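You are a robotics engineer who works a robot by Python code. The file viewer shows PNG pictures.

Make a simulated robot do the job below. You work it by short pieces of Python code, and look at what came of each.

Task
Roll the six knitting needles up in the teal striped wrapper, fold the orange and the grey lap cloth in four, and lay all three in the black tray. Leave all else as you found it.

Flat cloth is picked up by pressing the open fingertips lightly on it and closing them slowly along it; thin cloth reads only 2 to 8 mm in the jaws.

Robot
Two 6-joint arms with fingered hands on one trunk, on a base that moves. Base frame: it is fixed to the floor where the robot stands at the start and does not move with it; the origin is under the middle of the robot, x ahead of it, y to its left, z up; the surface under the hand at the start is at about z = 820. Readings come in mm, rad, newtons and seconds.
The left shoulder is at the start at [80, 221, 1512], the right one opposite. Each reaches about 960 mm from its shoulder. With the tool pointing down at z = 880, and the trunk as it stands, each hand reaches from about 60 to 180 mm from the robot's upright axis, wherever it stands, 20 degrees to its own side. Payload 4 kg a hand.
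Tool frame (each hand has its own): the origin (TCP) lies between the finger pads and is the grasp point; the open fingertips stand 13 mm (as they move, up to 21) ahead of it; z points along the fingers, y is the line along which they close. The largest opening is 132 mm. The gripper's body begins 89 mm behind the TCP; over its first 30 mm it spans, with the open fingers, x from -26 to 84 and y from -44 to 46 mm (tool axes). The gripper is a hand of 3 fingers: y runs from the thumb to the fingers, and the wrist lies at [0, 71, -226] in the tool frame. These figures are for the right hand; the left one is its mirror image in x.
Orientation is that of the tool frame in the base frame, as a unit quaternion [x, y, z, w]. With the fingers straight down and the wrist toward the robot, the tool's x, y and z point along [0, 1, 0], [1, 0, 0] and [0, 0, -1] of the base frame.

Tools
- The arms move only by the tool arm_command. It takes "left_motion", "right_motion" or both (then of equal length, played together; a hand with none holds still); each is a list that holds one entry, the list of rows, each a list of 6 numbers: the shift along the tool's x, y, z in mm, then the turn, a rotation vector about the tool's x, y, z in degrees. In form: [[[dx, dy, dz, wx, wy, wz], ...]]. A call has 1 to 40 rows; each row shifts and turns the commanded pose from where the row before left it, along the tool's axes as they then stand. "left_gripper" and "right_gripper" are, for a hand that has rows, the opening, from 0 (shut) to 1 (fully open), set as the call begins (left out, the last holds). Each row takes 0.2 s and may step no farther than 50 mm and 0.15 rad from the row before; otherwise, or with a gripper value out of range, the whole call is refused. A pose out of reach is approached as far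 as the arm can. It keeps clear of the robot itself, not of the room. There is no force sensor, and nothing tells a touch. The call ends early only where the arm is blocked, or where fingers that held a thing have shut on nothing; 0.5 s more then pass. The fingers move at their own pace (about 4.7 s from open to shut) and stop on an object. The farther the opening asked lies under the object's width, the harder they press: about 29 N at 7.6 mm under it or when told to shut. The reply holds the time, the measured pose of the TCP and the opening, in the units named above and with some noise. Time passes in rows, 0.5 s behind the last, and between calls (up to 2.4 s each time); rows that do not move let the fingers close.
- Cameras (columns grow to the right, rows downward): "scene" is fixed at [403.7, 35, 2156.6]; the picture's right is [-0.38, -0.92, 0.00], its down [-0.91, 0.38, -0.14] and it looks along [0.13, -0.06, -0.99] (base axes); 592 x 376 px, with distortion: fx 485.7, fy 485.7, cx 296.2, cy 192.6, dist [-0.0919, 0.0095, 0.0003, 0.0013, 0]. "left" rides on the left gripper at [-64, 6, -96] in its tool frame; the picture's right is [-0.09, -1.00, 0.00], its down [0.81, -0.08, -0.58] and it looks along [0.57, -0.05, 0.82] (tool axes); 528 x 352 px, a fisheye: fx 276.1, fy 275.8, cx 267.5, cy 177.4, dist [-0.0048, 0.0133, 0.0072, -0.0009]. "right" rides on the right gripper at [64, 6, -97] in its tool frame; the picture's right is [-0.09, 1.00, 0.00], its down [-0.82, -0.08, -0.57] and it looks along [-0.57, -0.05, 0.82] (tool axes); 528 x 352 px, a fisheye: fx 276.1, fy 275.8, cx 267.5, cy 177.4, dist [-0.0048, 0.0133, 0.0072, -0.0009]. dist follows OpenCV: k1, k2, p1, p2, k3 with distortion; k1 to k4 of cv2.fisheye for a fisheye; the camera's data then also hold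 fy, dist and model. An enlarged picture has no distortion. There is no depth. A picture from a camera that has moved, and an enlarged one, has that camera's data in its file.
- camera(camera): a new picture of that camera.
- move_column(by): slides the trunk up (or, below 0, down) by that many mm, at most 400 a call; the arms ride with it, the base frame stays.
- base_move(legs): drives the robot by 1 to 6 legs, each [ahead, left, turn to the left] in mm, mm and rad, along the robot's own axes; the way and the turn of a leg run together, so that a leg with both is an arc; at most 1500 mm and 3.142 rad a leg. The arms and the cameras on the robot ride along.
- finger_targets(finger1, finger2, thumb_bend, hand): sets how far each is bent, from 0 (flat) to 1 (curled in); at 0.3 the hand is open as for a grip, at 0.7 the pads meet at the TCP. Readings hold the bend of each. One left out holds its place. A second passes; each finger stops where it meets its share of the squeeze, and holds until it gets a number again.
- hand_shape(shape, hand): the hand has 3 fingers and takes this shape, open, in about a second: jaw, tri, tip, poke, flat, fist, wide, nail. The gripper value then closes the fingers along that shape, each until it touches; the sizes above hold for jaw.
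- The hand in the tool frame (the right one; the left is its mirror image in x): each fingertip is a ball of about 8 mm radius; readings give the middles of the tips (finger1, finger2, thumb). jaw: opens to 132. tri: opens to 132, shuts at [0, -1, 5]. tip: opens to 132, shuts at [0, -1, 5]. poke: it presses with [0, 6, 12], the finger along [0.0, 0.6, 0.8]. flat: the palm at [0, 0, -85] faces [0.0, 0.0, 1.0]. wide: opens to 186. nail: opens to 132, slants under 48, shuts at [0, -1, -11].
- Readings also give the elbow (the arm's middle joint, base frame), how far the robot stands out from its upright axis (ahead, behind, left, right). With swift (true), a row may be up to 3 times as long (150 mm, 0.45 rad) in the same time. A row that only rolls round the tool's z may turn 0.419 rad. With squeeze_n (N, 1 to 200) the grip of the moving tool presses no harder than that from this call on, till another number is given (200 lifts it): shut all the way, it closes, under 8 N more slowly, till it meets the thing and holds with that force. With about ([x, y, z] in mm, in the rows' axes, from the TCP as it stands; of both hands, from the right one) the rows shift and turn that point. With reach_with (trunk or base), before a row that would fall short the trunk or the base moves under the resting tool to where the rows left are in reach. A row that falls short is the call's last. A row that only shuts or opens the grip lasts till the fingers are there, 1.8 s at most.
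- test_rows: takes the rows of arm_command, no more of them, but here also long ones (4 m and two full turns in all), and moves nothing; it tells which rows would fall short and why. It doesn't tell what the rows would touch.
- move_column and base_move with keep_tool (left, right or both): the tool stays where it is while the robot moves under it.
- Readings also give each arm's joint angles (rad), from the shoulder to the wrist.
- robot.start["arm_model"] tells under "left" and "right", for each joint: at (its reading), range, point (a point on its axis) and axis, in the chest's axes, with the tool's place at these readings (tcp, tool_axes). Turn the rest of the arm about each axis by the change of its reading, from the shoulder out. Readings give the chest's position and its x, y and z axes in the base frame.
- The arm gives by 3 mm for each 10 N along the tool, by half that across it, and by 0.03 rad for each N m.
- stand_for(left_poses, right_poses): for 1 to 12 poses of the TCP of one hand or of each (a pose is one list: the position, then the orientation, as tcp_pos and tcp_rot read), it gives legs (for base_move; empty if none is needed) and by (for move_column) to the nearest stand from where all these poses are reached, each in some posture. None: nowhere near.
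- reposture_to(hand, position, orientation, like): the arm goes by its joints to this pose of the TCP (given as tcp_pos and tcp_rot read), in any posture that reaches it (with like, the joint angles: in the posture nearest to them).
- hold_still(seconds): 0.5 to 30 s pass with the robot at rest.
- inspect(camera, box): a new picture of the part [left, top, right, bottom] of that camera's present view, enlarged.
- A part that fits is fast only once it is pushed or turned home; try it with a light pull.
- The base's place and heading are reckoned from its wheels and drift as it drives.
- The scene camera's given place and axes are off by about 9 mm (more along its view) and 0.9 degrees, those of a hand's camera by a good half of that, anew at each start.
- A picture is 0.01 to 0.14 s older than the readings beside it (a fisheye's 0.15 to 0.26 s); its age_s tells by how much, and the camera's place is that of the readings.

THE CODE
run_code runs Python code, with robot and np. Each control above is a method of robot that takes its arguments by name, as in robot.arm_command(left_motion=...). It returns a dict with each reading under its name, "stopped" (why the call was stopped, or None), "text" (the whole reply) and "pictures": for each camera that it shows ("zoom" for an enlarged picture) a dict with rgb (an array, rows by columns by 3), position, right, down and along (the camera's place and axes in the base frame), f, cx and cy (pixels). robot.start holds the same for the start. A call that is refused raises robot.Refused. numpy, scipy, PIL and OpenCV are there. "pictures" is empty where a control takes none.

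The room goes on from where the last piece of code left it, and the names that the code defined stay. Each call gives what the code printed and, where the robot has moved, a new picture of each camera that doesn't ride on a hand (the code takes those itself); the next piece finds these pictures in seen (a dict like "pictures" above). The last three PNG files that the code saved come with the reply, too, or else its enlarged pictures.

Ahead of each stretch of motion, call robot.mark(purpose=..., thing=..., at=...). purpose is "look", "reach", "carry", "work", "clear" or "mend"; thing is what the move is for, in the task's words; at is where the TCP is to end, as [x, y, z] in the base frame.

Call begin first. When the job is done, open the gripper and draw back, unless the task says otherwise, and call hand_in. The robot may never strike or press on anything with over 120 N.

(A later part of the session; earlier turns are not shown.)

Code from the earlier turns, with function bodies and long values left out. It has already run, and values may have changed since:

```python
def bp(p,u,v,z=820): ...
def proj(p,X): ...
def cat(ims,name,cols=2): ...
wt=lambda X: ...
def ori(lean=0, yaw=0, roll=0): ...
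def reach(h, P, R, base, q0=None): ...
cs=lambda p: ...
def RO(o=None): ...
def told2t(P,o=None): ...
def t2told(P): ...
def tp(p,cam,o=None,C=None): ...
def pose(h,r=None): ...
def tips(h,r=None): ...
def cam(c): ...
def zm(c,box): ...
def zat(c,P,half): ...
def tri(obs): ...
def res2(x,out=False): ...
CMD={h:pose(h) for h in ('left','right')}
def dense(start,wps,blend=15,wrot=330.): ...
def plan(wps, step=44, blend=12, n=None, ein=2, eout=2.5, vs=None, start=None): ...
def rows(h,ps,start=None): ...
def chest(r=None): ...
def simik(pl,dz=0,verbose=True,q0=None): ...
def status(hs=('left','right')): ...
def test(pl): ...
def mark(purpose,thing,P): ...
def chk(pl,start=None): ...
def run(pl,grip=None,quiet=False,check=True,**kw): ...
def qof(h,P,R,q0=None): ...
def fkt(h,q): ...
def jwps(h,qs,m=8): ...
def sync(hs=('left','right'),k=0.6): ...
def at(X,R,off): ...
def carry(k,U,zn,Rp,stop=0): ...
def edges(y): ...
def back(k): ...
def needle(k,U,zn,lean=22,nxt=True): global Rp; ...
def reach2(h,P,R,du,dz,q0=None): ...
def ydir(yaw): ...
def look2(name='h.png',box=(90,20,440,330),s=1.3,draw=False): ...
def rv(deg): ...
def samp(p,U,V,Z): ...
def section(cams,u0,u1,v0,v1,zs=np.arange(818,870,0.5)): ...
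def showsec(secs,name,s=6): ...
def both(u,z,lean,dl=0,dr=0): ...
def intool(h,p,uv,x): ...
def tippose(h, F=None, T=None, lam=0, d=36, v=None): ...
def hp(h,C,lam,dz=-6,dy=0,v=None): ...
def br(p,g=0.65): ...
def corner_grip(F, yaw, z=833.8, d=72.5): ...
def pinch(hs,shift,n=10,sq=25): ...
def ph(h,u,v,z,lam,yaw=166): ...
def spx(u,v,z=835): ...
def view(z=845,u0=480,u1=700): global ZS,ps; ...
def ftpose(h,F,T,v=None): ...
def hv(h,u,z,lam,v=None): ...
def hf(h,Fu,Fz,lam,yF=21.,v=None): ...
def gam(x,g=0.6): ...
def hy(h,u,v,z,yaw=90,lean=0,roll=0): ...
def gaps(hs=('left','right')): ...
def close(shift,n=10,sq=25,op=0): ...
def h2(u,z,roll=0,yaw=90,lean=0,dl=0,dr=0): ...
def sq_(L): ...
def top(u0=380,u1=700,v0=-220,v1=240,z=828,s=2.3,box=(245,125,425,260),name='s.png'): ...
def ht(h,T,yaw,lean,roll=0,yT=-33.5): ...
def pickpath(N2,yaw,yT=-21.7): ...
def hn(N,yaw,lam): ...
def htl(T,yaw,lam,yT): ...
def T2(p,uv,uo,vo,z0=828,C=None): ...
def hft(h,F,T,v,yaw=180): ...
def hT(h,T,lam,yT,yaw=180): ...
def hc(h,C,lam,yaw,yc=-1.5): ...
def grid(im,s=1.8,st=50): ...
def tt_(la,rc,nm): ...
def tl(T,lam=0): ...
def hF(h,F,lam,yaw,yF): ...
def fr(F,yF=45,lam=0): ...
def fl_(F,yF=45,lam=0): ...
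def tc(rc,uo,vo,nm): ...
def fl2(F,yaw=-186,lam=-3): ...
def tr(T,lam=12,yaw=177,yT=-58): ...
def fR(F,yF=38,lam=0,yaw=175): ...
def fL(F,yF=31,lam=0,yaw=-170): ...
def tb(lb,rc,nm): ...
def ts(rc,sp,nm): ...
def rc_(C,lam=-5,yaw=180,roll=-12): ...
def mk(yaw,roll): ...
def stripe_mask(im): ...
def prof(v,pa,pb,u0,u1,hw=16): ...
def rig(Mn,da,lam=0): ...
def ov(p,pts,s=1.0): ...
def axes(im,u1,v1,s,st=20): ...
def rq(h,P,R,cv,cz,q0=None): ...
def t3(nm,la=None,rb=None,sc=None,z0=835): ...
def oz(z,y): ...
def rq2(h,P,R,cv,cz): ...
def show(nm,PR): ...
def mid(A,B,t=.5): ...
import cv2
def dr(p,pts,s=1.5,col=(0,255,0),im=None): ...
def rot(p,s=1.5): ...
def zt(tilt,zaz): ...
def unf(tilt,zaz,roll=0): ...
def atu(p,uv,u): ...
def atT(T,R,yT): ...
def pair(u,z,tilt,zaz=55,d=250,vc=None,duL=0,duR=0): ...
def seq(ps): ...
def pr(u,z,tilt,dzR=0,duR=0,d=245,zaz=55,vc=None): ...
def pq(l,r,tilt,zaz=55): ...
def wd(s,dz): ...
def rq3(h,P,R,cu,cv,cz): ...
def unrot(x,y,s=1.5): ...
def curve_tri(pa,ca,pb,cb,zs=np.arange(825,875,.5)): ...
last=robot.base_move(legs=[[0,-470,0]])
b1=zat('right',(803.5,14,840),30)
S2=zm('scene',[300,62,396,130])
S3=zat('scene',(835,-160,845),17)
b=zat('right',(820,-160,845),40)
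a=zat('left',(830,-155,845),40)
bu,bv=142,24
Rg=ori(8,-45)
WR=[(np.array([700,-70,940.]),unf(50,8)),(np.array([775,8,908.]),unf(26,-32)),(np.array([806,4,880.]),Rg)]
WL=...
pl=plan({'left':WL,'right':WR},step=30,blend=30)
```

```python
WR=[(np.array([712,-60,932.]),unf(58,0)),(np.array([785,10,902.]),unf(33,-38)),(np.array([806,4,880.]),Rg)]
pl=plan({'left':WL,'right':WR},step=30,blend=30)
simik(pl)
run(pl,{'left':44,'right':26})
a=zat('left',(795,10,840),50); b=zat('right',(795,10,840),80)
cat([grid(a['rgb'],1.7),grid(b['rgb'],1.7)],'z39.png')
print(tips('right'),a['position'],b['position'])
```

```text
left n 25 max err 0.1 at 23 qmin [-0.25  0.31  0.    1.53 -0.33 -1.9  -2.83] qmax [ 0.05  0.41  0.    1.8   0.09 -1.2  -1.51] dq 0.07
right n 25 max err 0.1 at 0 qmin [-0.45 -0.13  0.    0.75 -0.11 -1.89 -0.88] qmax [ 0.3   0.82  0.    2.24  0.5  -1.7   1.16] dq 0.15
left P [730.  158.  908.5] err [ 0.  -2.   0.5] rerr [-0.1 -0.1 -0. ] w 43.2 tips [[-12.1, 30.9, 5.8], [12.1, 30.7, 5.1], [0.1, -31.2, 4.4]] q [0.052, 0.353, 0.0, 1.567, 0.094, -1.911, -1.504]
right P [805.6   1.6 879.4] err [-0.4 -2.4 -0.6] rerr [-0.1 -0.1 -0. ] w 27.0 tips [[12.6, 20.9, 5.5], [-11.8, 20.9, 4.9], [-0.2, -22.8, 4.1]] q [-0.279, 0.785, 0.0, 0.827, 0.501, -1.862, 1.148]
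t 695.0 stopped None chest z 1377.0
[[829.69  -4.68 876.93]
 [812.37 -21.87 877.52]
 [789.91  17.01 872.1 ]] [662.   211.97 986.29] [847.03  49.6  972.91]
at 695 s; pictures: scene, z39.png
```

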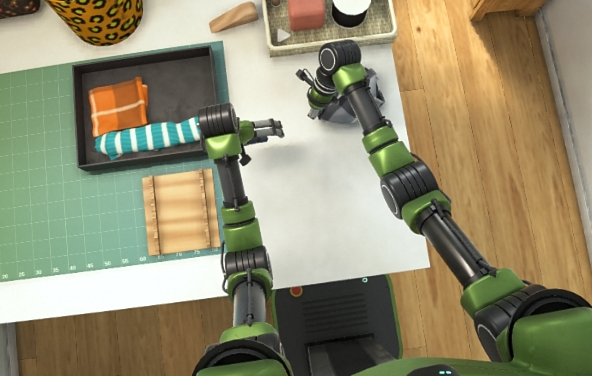

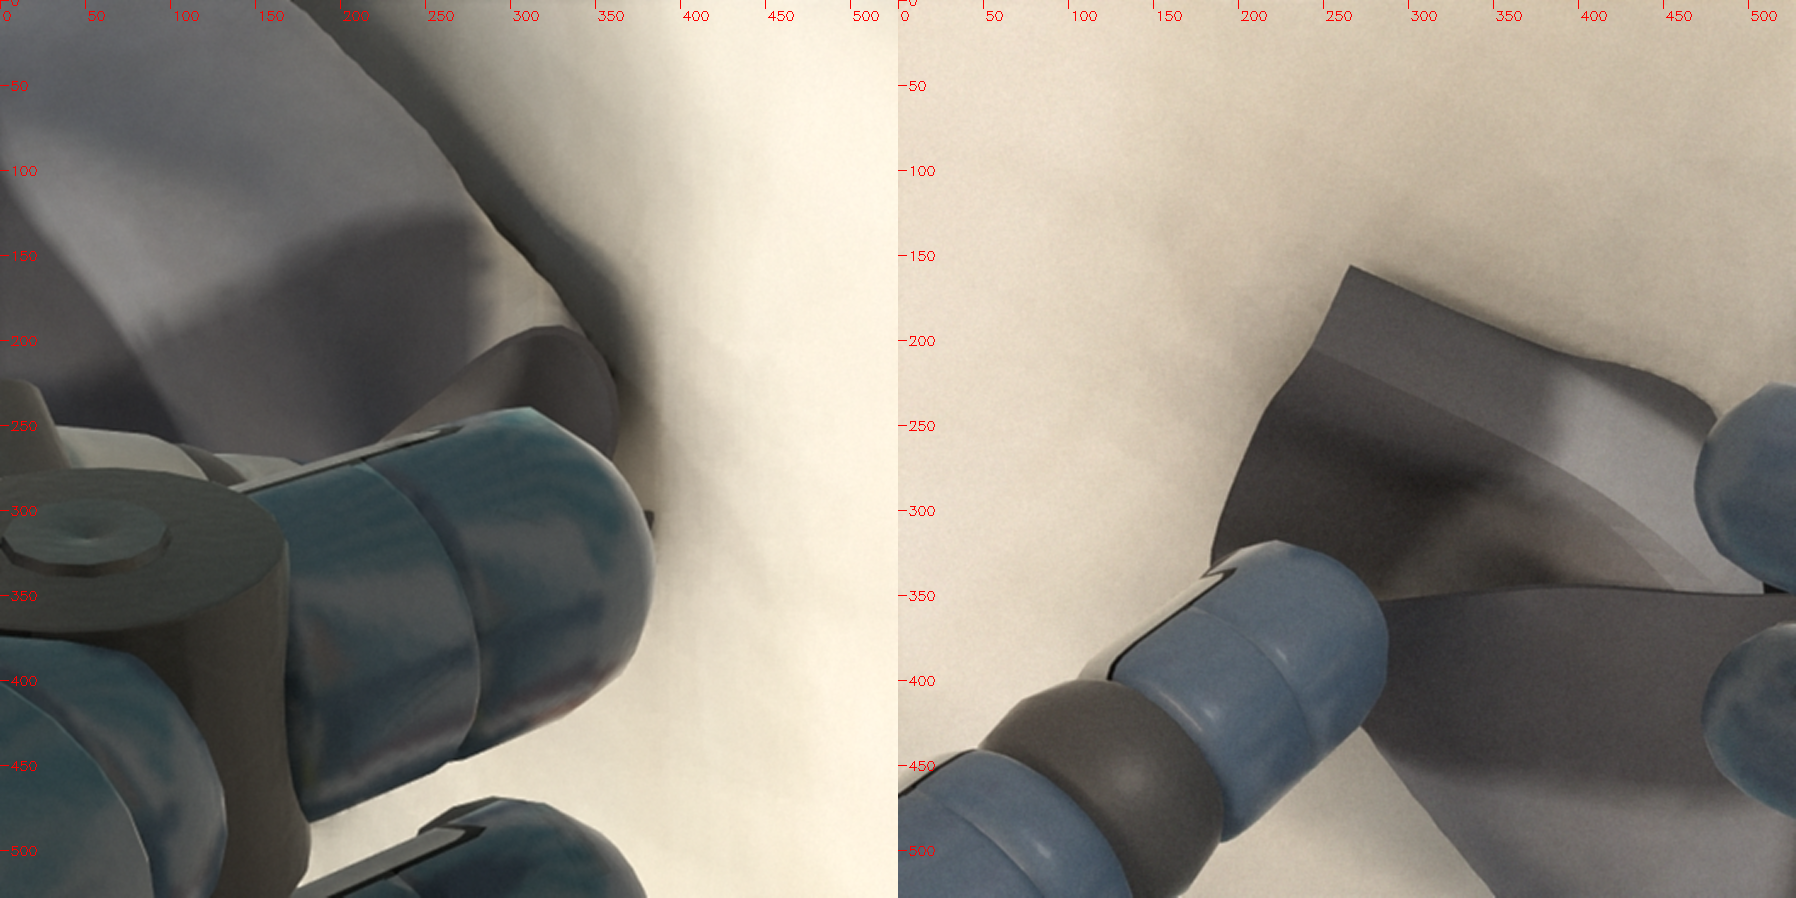

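```python
print('tip R-S',tri([(b,(266,156)),(S2,(113,257))]),'R-L',tri([(b,(266,156)),(a,(384,302))]))
print('tip z',[bp(b,266,156,z) for z in (823,828,835)])
print('ridge at edge A',tri([(b,(243,207)),(b1,(318,220))]))
print('band x ridge',tri([(b,(385,282)),(b1,(313,333))]),tri([(b,(385,282)),(S2,(157,243))]))
print('band x edgeB',tri([(b,(393,210)),(S2,(155,238))]),[bp(b,393,210,z) for z in (823,828,835)])
for uv in ((215,240),(185,320)): print('edgeA',[bp(b,*uv,z) for z in (823,828,835)])
ca=[(243,207),(215,240),(197,280),(185,322)]
for o in curve_tri(b,ca,b1,[(320,222),(310,213),(275,199),(235,188)],np.arange(821,870,.5)): print('edgeA',o)
for o in curve_tri(b,ca,S2,[(113,257),(119,285),(128,312),(138,326)],np.arange(821,870,.5)): print('edgeA s',o)
ca=[(285,353),(340,347),(420,345),(500,348)]
for o in curve_tri(b,ca,S2,[(138,325),(150,295),(175,262),(210,232),(228,219),(268,180)],np.arange(821,880,.5)): print('top edge',o)
S4=zat('scene',(805,15,835),14)
cat([grid(S4['rgb'],1.5)],'z40.png',cols=1)
```

```text
tip R-S (array([810.79,  25.14, 835.97]), [np.float64(0.21264080641839891), np.float64(0.5906689067178434)]) R-L (array([803.34,  18.85, 817.46]), [np.float64(3.599438919526026), np.float64(3.5994389195261887)])
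tip z [array([807.39,  22.59, 823.  ]), array([808.71,  23.49, 828.  ]), array([810.56,  24.76, 835.  ])]
ridge at edge A (array([802.93,  25.9 , 844.52]), [np.float64(1.544847308416642), np.float64(1.5448473084166086)])
band x ridge (array([806.22,   2.07, 849.13]), [np.float64(3.671382832939213), np.float64(3.671382832939009)]) (array([809.9 ,   2.17, 854.79]), [np.float64(0.8021794418538738), np.float64(2.2282762273716474)])
band x edgeB (array([816.96,   2.79, 839.2 ]), [np.float64(0.15110935374317222), np.float64(0.4197482048421259)]) [array([813.37,  -3.05, 823.  ]), array([814.49,  -1.29, 828.  ]), array([816.07,   1.17, 835.  ])]
edgeA [array([787.88,  21.1 , 823.  ]), array([789.85,  22.05, 828.  ]), array([792.61,  23.38, 835.  ])]
edgeA [array([769.5 ,  16.54, 823.  ]), array([772.08,  17.64, 828.  ]), array([775.7 ,  19.19, 835.  ])]
edgeA (array([803.9,  24.7, 844.5]), np.float64(16.6))
edgeA (array([796.2,  25.1, 844. ]), np.float64(0.0))
edgeA (array([785.2,  22.3, 837.5]), np.float64(6.6))
edgeA (array([779. ,  20.5, 842. ]), np.float64(24.0))
edgeA s (array([806.1,  25.9, 851. ]), np.float64(2.2))
edgeA s (array([800.3,  27.1, 854.5]), np.float64(0.1))
edgeA s (array([799.6,  28.6, 869. ]), np.float64(0.0))
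edgeA s (array([774.6,  18.6, 833.5]), np.float64(0.1))
top edge (array([788.6,   5.9, 852. ]), np.float64(0.2))
top edge (array([795.4,  -0.8, 853. ]), np.float64(0.1))
top edge (array([803.7, -12. , 853. ]), np.float64(0.3))
top edge (array([811.7, -24. , 853.5]), np.float64(0.1))
at 695 s; pictures: z40.png
```

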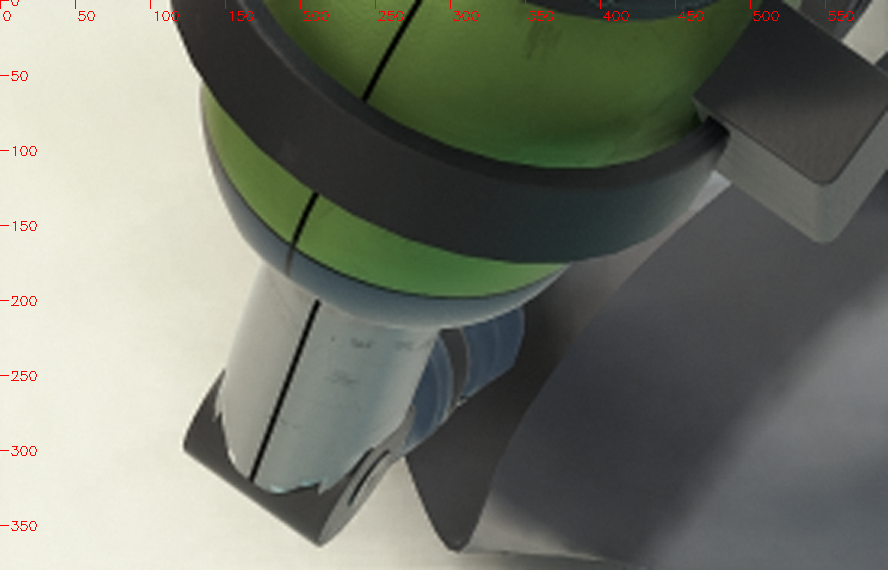

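```python
for yaw,lean,roll in ((-90,45,20),(-90,45,10),(-85,45,15),(-80,45,10),(-90,42,25)):
    R=ori(lean,yaw,roll); o=[]
    for T in ((795,48,850),(803,19,830)):
        P,_=atT(T,R,-15); e,q=rq3('right',P,R,bu,bv,1377); o.append('%.1f %s'%(e,q))
    print(yaw,lean,roll,'z',R[:,2],'x',R[:,0],' | '.join(o))
for c in ((690,250,930,70,-45),(680,250,940,75,-35)):
    print(rq3('left',c[:3],unf(*c[3:]),bu,bv,1377))
```

```text
-90 45 20 z [ 0.34 -0.66 -0.66] x [0.94 0.24 0.24] 0.2 [-0.59  0.67  0.    0.88 -0.2  -1.37  1.95] | 0.1 [-0.55  0.64  0.    0.87 -0.19 -1.32  1.91]
-90 45 10 z [ 0.17 -0.7  -0.7 ] x [0.98 0.12 0.12] 0.0 [-0.57  0.85  0.    0.56 -0.14 -1.35  2.05] | 0.0 [-0.52  0.84  0.    0.53 -0.14 -1.3   2.01]
-85 45 15 z [ 0.32 -0.66 -0.68] x [0.95 0.27 0.18] 0.2 [-0.58  0.7   0.    0.83 -0.16 -1.4   1.9 ] | 0.1 [-0.53  0.68  0.    0.82 -0.15 -1.35  1.86]
-80 45 10 z [ 0.29 -0.66 -0.7 ] x [0.95 0.29 0.12] 0.1 [-0.57  0.74  0.    0.77 -0.12 -1.42  1.86] | 0.1 [-0.53  0.72  0.    0.75 -0.12 -1.38  1.82]
-90 42 25 z [ 0.42 -0.61 -0.67] x [0.91 0.28 0.31] 0.1 [-0.59  0.57  0.    1.04 -0.17 -1.34  1.89] | 0.0 [-0.54  0.55  0.    1.03 -0.16 -1.29  1.84]
(np.float64(0.1), array([ 0.39, -0.02,  0.  ,  1.91,  0.48, -1.66, -1.07]))
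(np.float64(0.0), array([ 0.38, -0.14,  0.  ,  2.01,  0.5 , -1.52, -0.93]))
at 695 s; pictures: none, as the robot has not moved
```

```python
Rg=ori(45,-90,13)
WR=[(np.array([801,34,878.]),ori(30,-74,8)),atT((797,50,846),Rg,-16),atT((799,41,832),Rg,-16)]
WL=[(np.array([705,225,925.]),unf(57,-66)),(np.array([693,246,933.]),unf(67,-50)),(np.array([690,250,935.]),unf(70,-45))]
pl=plan({'left':WL,'right':WR},step=30,blend=8)
simik(pl)
run(pl,{'right':15})
a=zat('left',(795,20,840),35); b=zat('right',(800,20,835),85)
def mk(p,s=1.7):
    im=grid(p['rgb'],s).copy()
    im=dr(p,[(810.8,25,836),(803,25,844.5),(817,3,839),(772,19,828)],s=s,im=im)
    return im
cat([mk(a),mk(b)],'z41.png')
print(tips('right'))
```

```text
left n 14 max err 0.2 at 1 qmin [ 0.06 -0.01  0.    1.55  0.1  -1.9  -1.5 ] qmax [ 0.39  0.36  0.    1.92  0.48 -1.68 -1.07] dq 0.05
right n 14 max err 0.2 at 0 qmin [-0.58  0.67  0.    0.58 -0.16 -1.83  1.16] qmax [-0.29  0.82  0.    1.02  0.49 -1.29  2.02] dq 0.12
left P [690.5 248.2 935.6] err [ 0.5 -1.8  0.6] rerr [-0.2  0.1 -0.1] w 43.2 tips [[-12.1, 30.9, 5.8], [12.1, 30.7, 5.1], [0.1, -31.2, 4.4]] q [0.391, -0.017, 0.0, 1.932, 0.485, -1.684, -1.066]
right P [798.3  30.5 846. ] err [ 0.2 -1.9 -0.1] rerr [-0.  -0.   0.1] w 15.3 tips [[11.8, 15.6, 5.1], [-12.1, 14.9, 5.2], [0.3, -17.5, 3.9]] q [-0.567, 0.78, 0.0, 0.653, -0.161, -1.326, 2.012]
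t 698.3 stopped None chest z 1377.0
[[810.95  17.85 855.4 ]
 [787.7   14.44 851.03]
 [799.46  40.23 830.98]]
at 698 s; pictures: scene, z41.png
```

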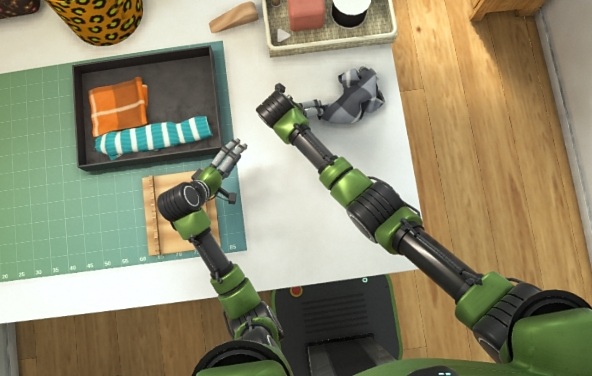

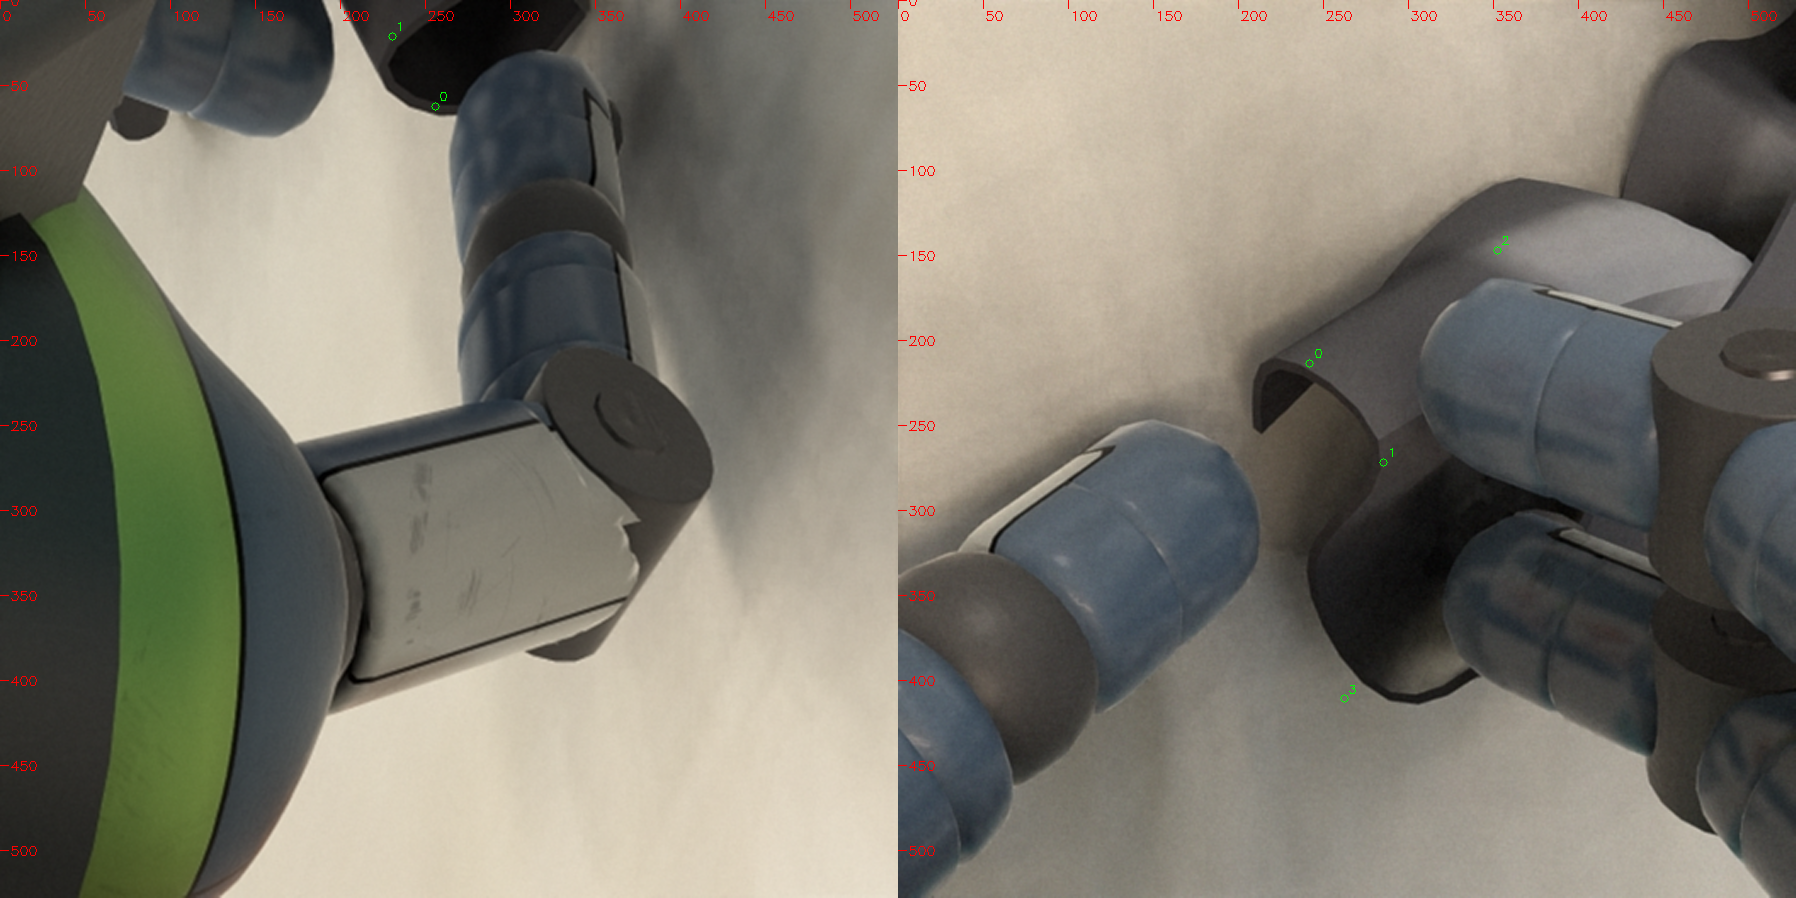

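```python
def atv(p,uv,v):
    A_=bp(p,*uv,800.);B_=bp(p,*uv,900.); t=(v-A_[1])/(B_[1]-A_[1]); return A_+t*(B_-A_)
ER=[(212,255),(210,225),(220,211),(245,220),(268,240),(281,265),(275,290),(250,312),(241,335),(250,375),(275,405),(305,412)]
for uv in ER: print(uv,atv(b,uv,25.5),atv(b,uv,22))
a=zat('left',(798,22,835),16)
cat([grid(a['rgb'],1.6)],'z42.png',cols=1)
```

```text
(212, 255) [803.07  25.5  827.89] [801.35  22.   823.17]
(210, 225) [808.1   25.5  828.38] [806.62  22.   823.69]
(220, 211) [810.71  25.5  831.39] [809.36  22.   826.84]
(245, 220) [810.    25.5  837.17] [808.62  22.   832.9 ]
(268, 240) [807.59  25.5  841.93] [806.09  22.   837.88]
(281, 265) [804.14  25.5  844.25] [802.48  22.   840.31]
(275, 290) [799.9   25.5  842.36] [798.03  22.   838.34]
(250, 312) [794.95  25.5  835.87] [792.85  22.   831.53]
(241, 335) [790.3   25.5  832.89] [787.97  22.   828.41]
(250, 375) [783.41  25.5  834.  ] [780.76  22.   829.57]
(275, 405) [779.62  25.5  839.53] [776.79  22.   835.36]
(305, 412) [780.63  25.5  846.51] [777.84  22.   842.68]
at 698 s; pictures: z42.png
```

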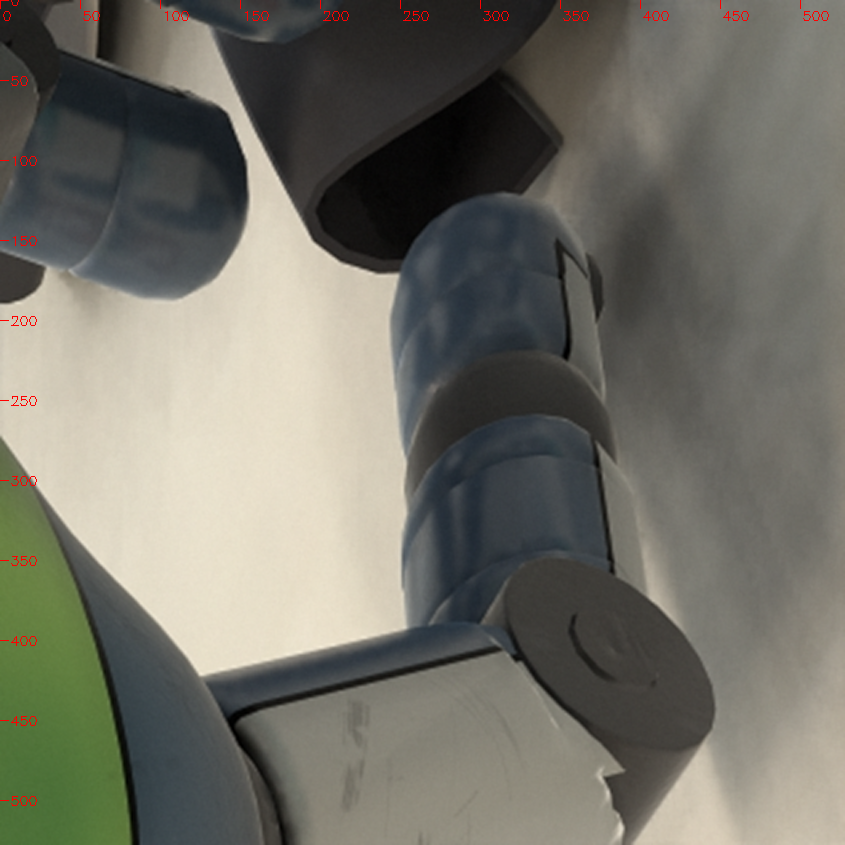

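```python
Rg=ori(45,-69,3)
off=np.array([0,1.3,0.7])
WR=[atT(np.array((798.3,36,833))+off,Rg,-17),atT(np.array((802.2,26,833))+off,Rg,-17),atT(np.array((805.8,16,833.5))+off,Rg,-17)]
pl=plan({'right':WR},n=11,blend=3)
print(np.round([p[0]-17*p[1][:,1]+4*p[1][:,2] for p in pl['right']],1))
simik(pl)
run(pl)
a=zat('left',(800,18,838),22); b=zat('right',(805,12,838),85)
cat([grid(a['rgb'],1.7),grid(b['rgb'],1.7)],'z43.png')
print(tips('right'))
```

```text
[[799.   41.6 831.4]
 [798.9  41.1 831.6]
 [798.8  40.6 831.9]
 [798.7  40.  832.3]
 [798.6  39.3 832.6]
 [798.5  38.7 832.9]
 [798.4  38.  833.3]
 [798.6  36.6 833.7]
 [802.3  26.8 833.8]
 [804.9  19.7 834.1]
 [805.8  17.3 834.2]]
right n 11 max err 0.1 at 8 qmin [-0.57  0.77  0.    0.58 -0.16 -1.43  1.69] qmax [-0.51  0.82  0.    0.69 -0.09 -1.29  2.01] dq 0.04
right P [808.7   7.2 849.1] err [-0.2 -1.4  0.1] rerr [-0.   0.1 -0.1] w 15.3 tips [[11.8, 15.6, 5.1], [-12.1, 14.9, 5.2], [0.3, -17.5, 3.9]] q [-0.515, 0.74, 0.0, 0.749, -0.093, -1.461, 1.695]
t 701.1 stopped None chest z 1377.0
[[825.01  -1.71 856.95]
 [802.89 -10.66 855.53]
 [805.7   16.42 833.98]]
at 701 s; pictures: scene, z43.png
```

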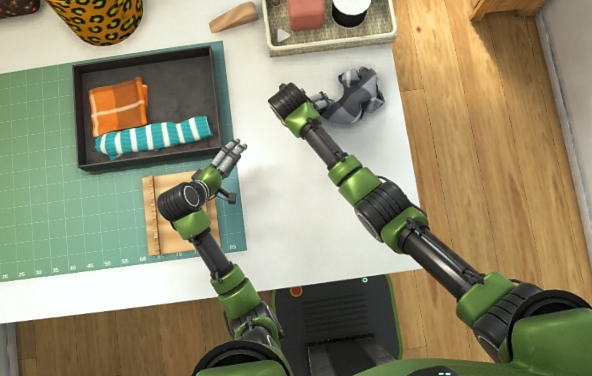

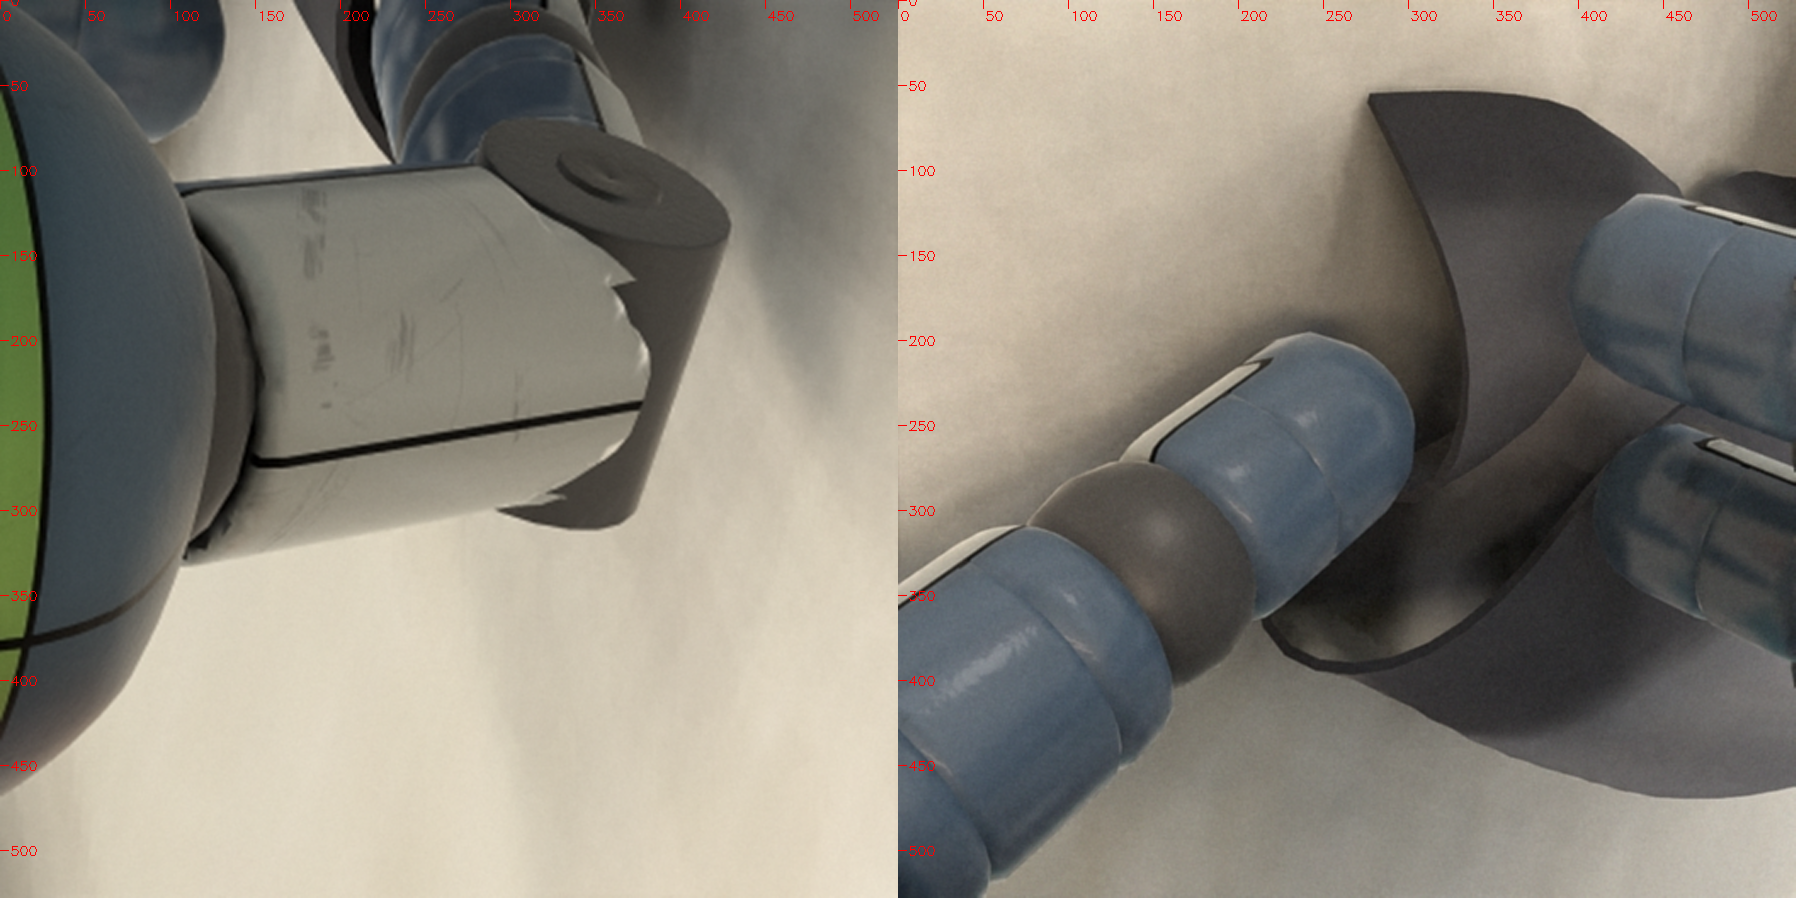

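```python
print('tip',bp(b,277,57,823))
a=zat('left',(810,5,838),24); S4=zat('scene',(820,-5,835),20)
cat([grid(a['rgb'],1.6),grid(S4['rgb'],1.5)],'z44.png')
for uv in ((300,100),(322,150),(335,215),(330,265),(308,297)):
    print(uv,[np.round(bp(b,*uv,z),1) for z in (825,832,840,848)])
```

```text
tip [834.65   5.79 823.  ]
(300, 100) [array([828.4,   1.5, 825. ]), array([829.4,   7.5, 832. ]), array([830.4,  14.4, 840. ]), array([831.4,  21.3, 848. ])]
(322, 150) [array([820.2,  -4.9, 825. ]), array([821.7,   1.5, 832. ]), array([823.4,   8.9, 840. ]), array([825.1,  16.3, 848. ])]
(335, 215) [array([808.3, -10.5, 825. ]), array([810.6,  -3.6, 832. ]), array([813.3,   4.2, 840. ]), array([816. ,  12.1, 848. ])]
(330, 265) [array([798.5, -11.2, 825. ]), array([801.6,  -4.3, 832. ]), array([805. ,   3.6, 840. ]), array([808.5,  11.5, 848. ])]
(308, 297) [array([792.7,  -6.9, 825. ]), array([796.1,  -0.3, 832. ]), array([800.1,   7.3, 840. ]), array([804. ,  14.8, 848. ])]
at 701 s; pictures: z44.png
```

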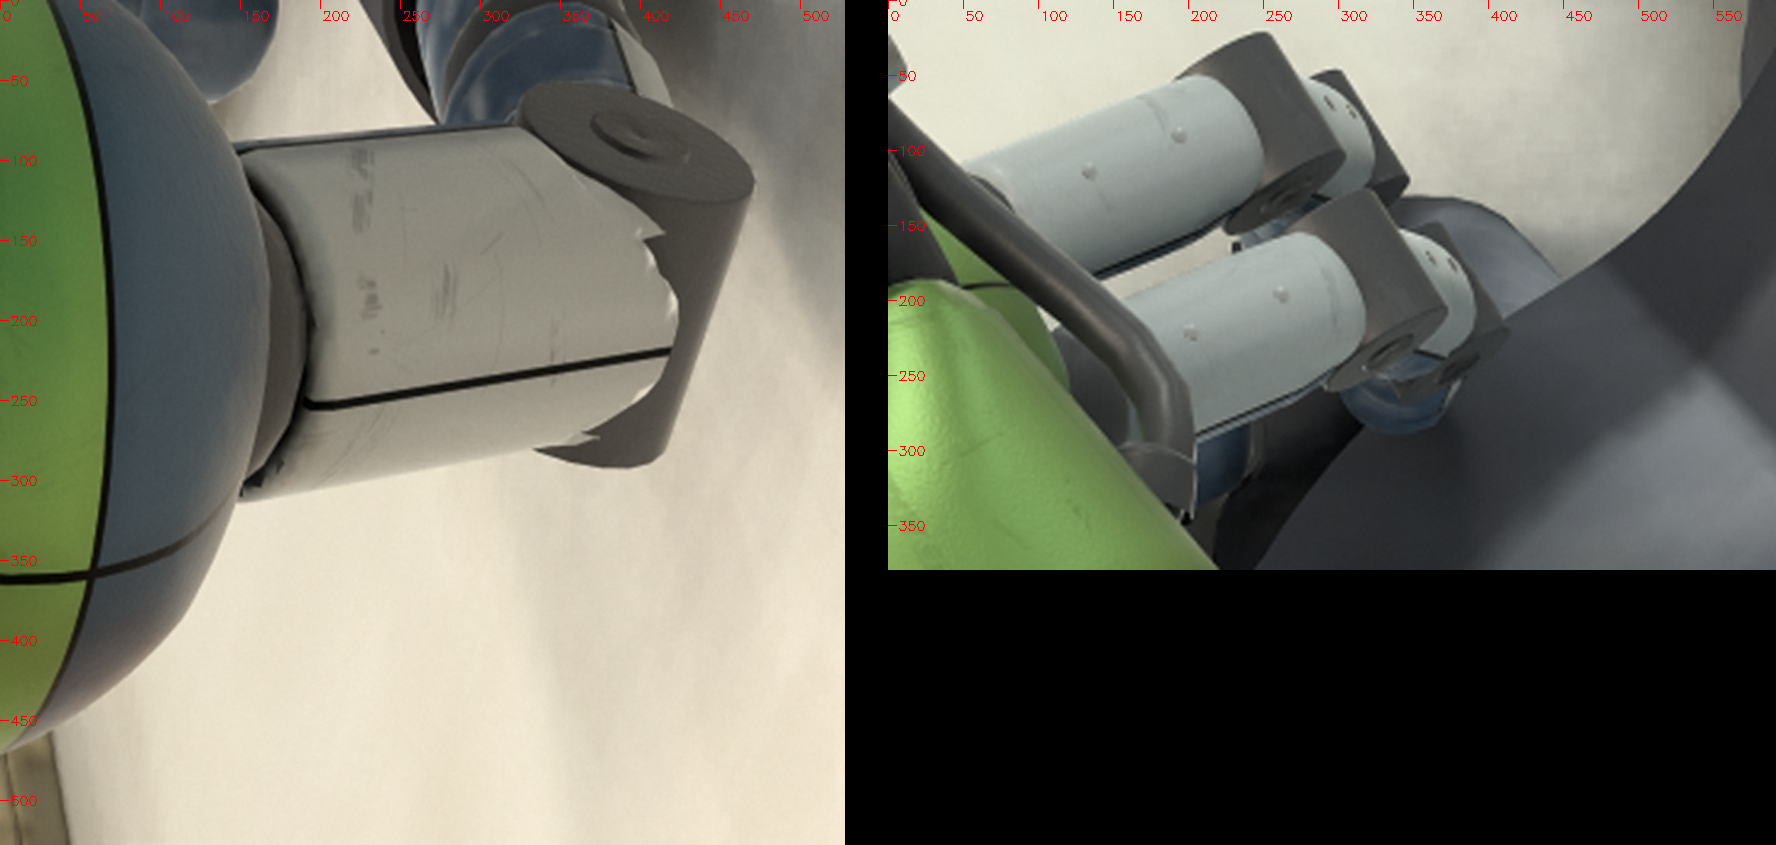

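```python
for o in curve_tri(b,[(277,57),(300,100),(322,150),(332,190),(335,215)],a,[(240,0),(246,30),(257,55),(271,77)],np.arange(821,860,.25)): print(o)
for uv in ((241,2),(246,30),(257,55),(271,77)): print(uv,[np.round(atv(a,uv,v),1) for v in (5,10)])
print(atv(a,(345,20),16),tips('right')[2],proj(a,tips('right')[2]),proj(a,tips('right')[0]))
```

```text
(array([834.6,   4.8, 821.8]), np.float64(52.0))
(array([829.,   5., 829.]), np.float64(8.6))
(array([822.6,   5.2, 836. ]), np.float64(0.5))
(array([817.2,   5.5, 839.8]), np.float64(0.3))
(array([814. ,   6.5, 842.2]), np.float64(6.1))
(241, 2) [array([816.2,   5. , 840.2]), array([811.7,  10. , 842.9])]
(246, 30) [array([820.6,   5. , 837.7]), array([816.1,  10. , 840.4])]
(257, 55) [array([824.5,   5. , 834.3]), array([819.9,  10. , 837.1])]
(271, 77) [array([828. ,   5. , 830.4]), array([823.3,  10. , 833.3])]
[806.83  16.   829.19] [805.7   16.42 833.98] [[319.32  11.38]] [[112.79   0.96]]
at 701 s; pictures: none, as the robot has not moved
```

```python
print([np.round(bp(S4,*uv,853),1) for uv in ((300,295),(415,215),(480,170),(560,70))],[np.round(bp(S4,*uv,828),1) for uv in ((345,131),(400,140),(450,185))])
Rg=ori(45,-64,2)
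off=np.array([0,1.0,0.2])
WR=[atT(np.array((810,14,830.7))+off,Rg,-17.5),atT(np.array((813.5,4,830))+off,Rg,-17.5),atT(np.array((817.5,-6,830))+off,Rg,-17.5)]
pl=plan({'right':WR},n=9,blend=3)
run(pl)
b=zat('right',(818,-8,835),85); S4=zat('scene',(820,-5,835),20)
cat([grid(b['rgb'],1.6),grid(S4['rgb'],1.5)],'z45.png')
print(tips('right'))
```

```text
[array([796.2,  -0.4, 853. ]), array([808.9, -24.3, 853. ]), array([816. , -37.8, 853. ]), array([833.5, -55.8, 853. ])] [array([835.7, -16.5, 828. ]), array([832.4, -26.8, 828. ]), array([822.2, -35. , 828. ])]
right P [821.4 -16.  845.6] err [-0.1 -2.3  0.2] rerr [ 0.1  0.1 -0.1] w 15.3 tips [[11.8, 15.6, 5.1], [-12.1, 14.9, 5.2], [0.3, -17.5, 3.9]] q [-0.471, 0.714, 0.0, 0.787, -0.087, -1.473, 1.574]
t 703.4 stopped None chest z 1377.0
[[838.5  -23.64 853.29]
 [817.09 -34.23 852.14]
 [817.62  -7.1  830.49]]
at 703 s; pictures: scene, z45.png
```

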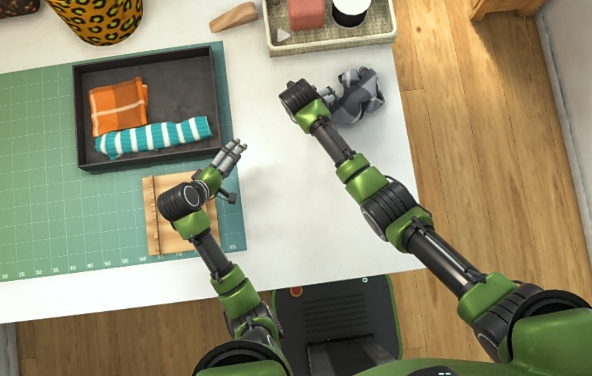

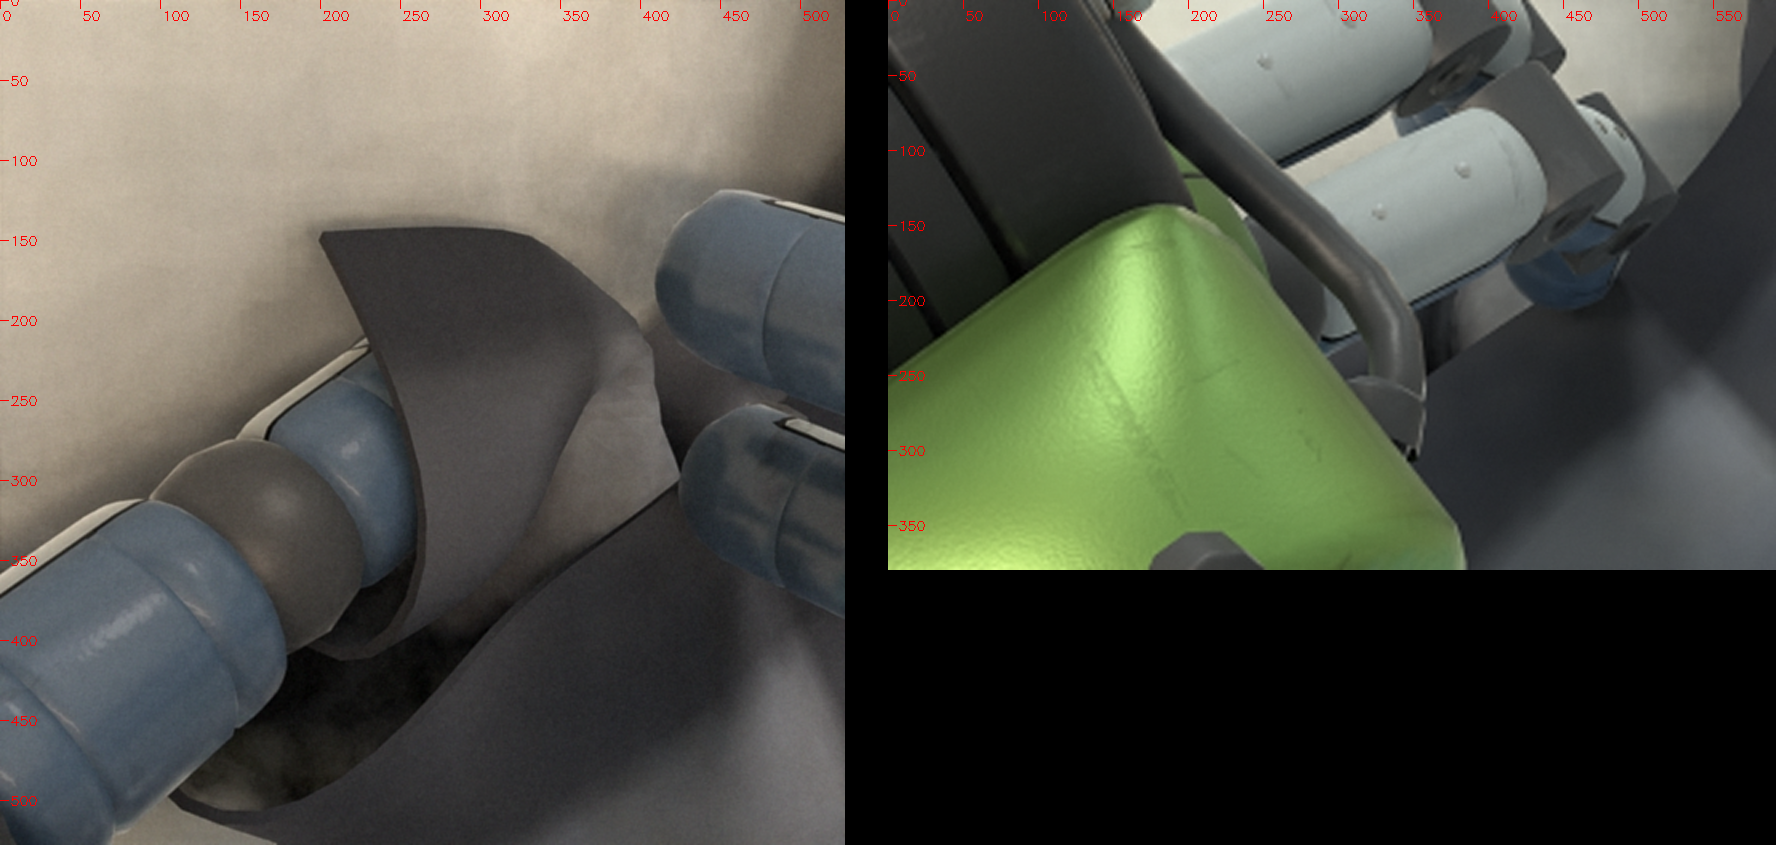

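```python
P,R=CMD['right']
pl=plan({'right':[(P+R[:,1]*6.5+R[:,0]*2+[0,0,1.5],R)]},n=5)
run(pl,{'right':0},squeeze_n=18)
print(gaps(['right']))
b=zm('right',[160,90,360,290])
cat([grid(b['rgb'],1.6)],'z46.png',cols=1)
```

```text
right P [825.1 -18.7 851.3] err [-0.2 -1.8 -0.2] rerr [ 0.1  0.1 -0.1] w 0.0 tips [[11.9, 4.4, 6.1], [-12.3, 5.8, 6.4], [0.2, -4.8, 4.2]] q [-0.464, 0.719, 0.0, 0.796, -0.087, -1.485, 1.566]
t 705.7 stopped None chest z 1377.0
{'right': (np.float64(9.2), np.float64(10.6))}
at 706 s; pictures: scene, z46.png
```

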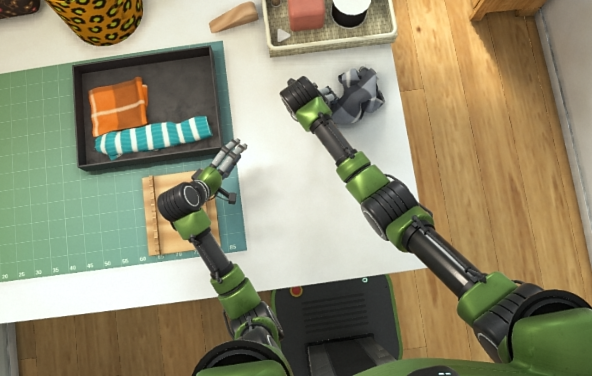

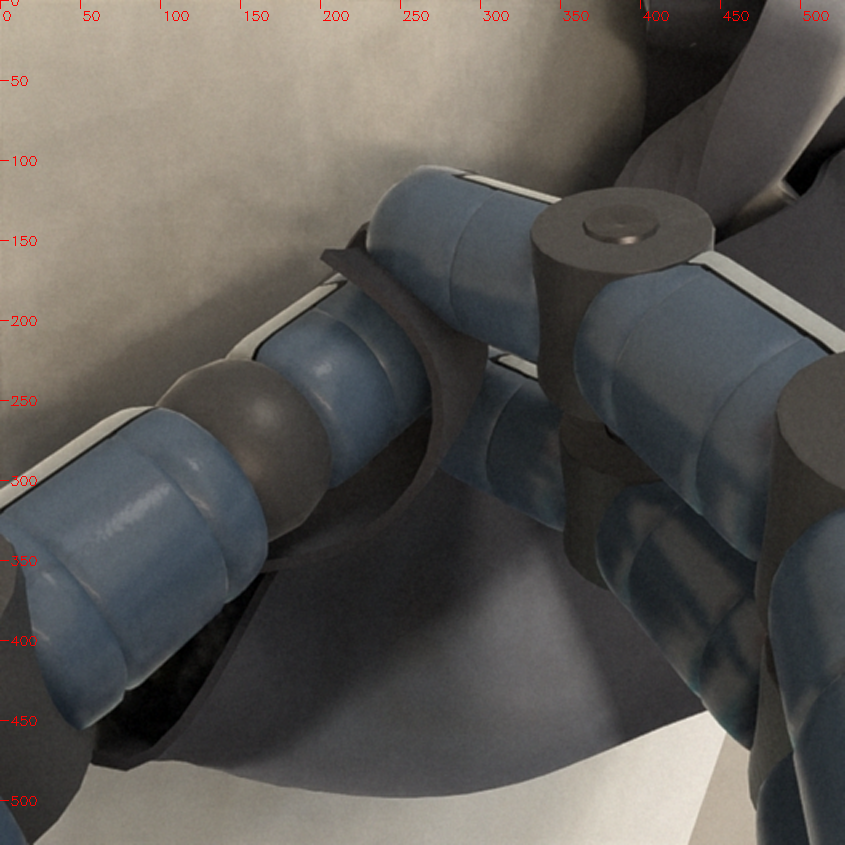

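```python
mark('work','grey lap cloth',(772,-55,1240))
last=robot.move_column(by=103); CMD['left']=pose('left'); CMD['right']=pose('right')
print(gaps(['right']))
WR=[(np.array([815,-30,1090.]),unf(60,-35)),(np.array([790,-48,1190.]),unf(73,-2)),(np.array([772,-55,1240.]),unf(78,20))]
WL=[(np.array([680,170,995.]),unf(78,-22)),(np.array([665,85,962.]),unf(95,-6)),(np.array([660,5,945.]),unf(113,-3))]
pl=plan({'left':WL,'right':WR},step=24,blend=30)
simik(pl)
run(pl)
print(gaps(['right']))
a=cam('left'); b=cam('right'); S2=zm('scene',[270,50,430,153])
cat([cv2.resize(np.rot90(a['rgb'],-1),None,fx=1.8,fy=1.8,interpolation=cv2.INTER_CUBIC),cv2.resize(np.rot90(b['rgb'],1),None,fx=1.8,fy=1.8,interpolation=cv2.INTER_CUBIC)],'z47a.png')
cat([grid(S2['rgb'],1.8)],'z47b.png',cols=1)
```

```text
{'right': (np.float64(9.2), np.float64(10.6))}
left n 24 max err 0.2 at 23 qmin [-0.82 -0.34  0.    1.19 -1.62 -1.66 -1.06] qmax [ 0.38 -0.02  0.    1.98  0.48 -0.57  1.91] dq 0.22
right n 24 max err 0.0 at 23 qmin [-0.51  0.21  0.    0.78 -0.33 -1.8  -0.1 ] qmax [-0.2   0.73  0.    2.21  0.09 -1.48  1.55] dq 0.12
left P [661.1   5.3 945.3] err [1.1 0.3 0.3] rerr [ 0.1 -0.3  0.1] w 43.2 tips [[-12.1, 30.9, 5.8], [12.1, 30.7, 5.1], [0.1, -31.2, 4.4]] q [-0.824, -0.068, 0.0, 1.192, -1.627, -0.737, 1.916]
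right P [ 771.3  -54.9 1240.6] err [-0.7  0.1  0.6] rerr [-0.2 -0.   0. ] w 0.0 tips [[12.1, 3.1, 4.5], [-12.3, 5.8, 6.4], [0.2, -4.8, 4.2]] q [-0.211, 0.211, 0.0, 2.229, 0.08, -1.78, -0.093]
t 713.7 stopped None chest z 1480.3
{'right': (np.float64(7.9), np.float64(10.6))}
at 714 s; pictures: scene, z47a.png, z47b.png
```

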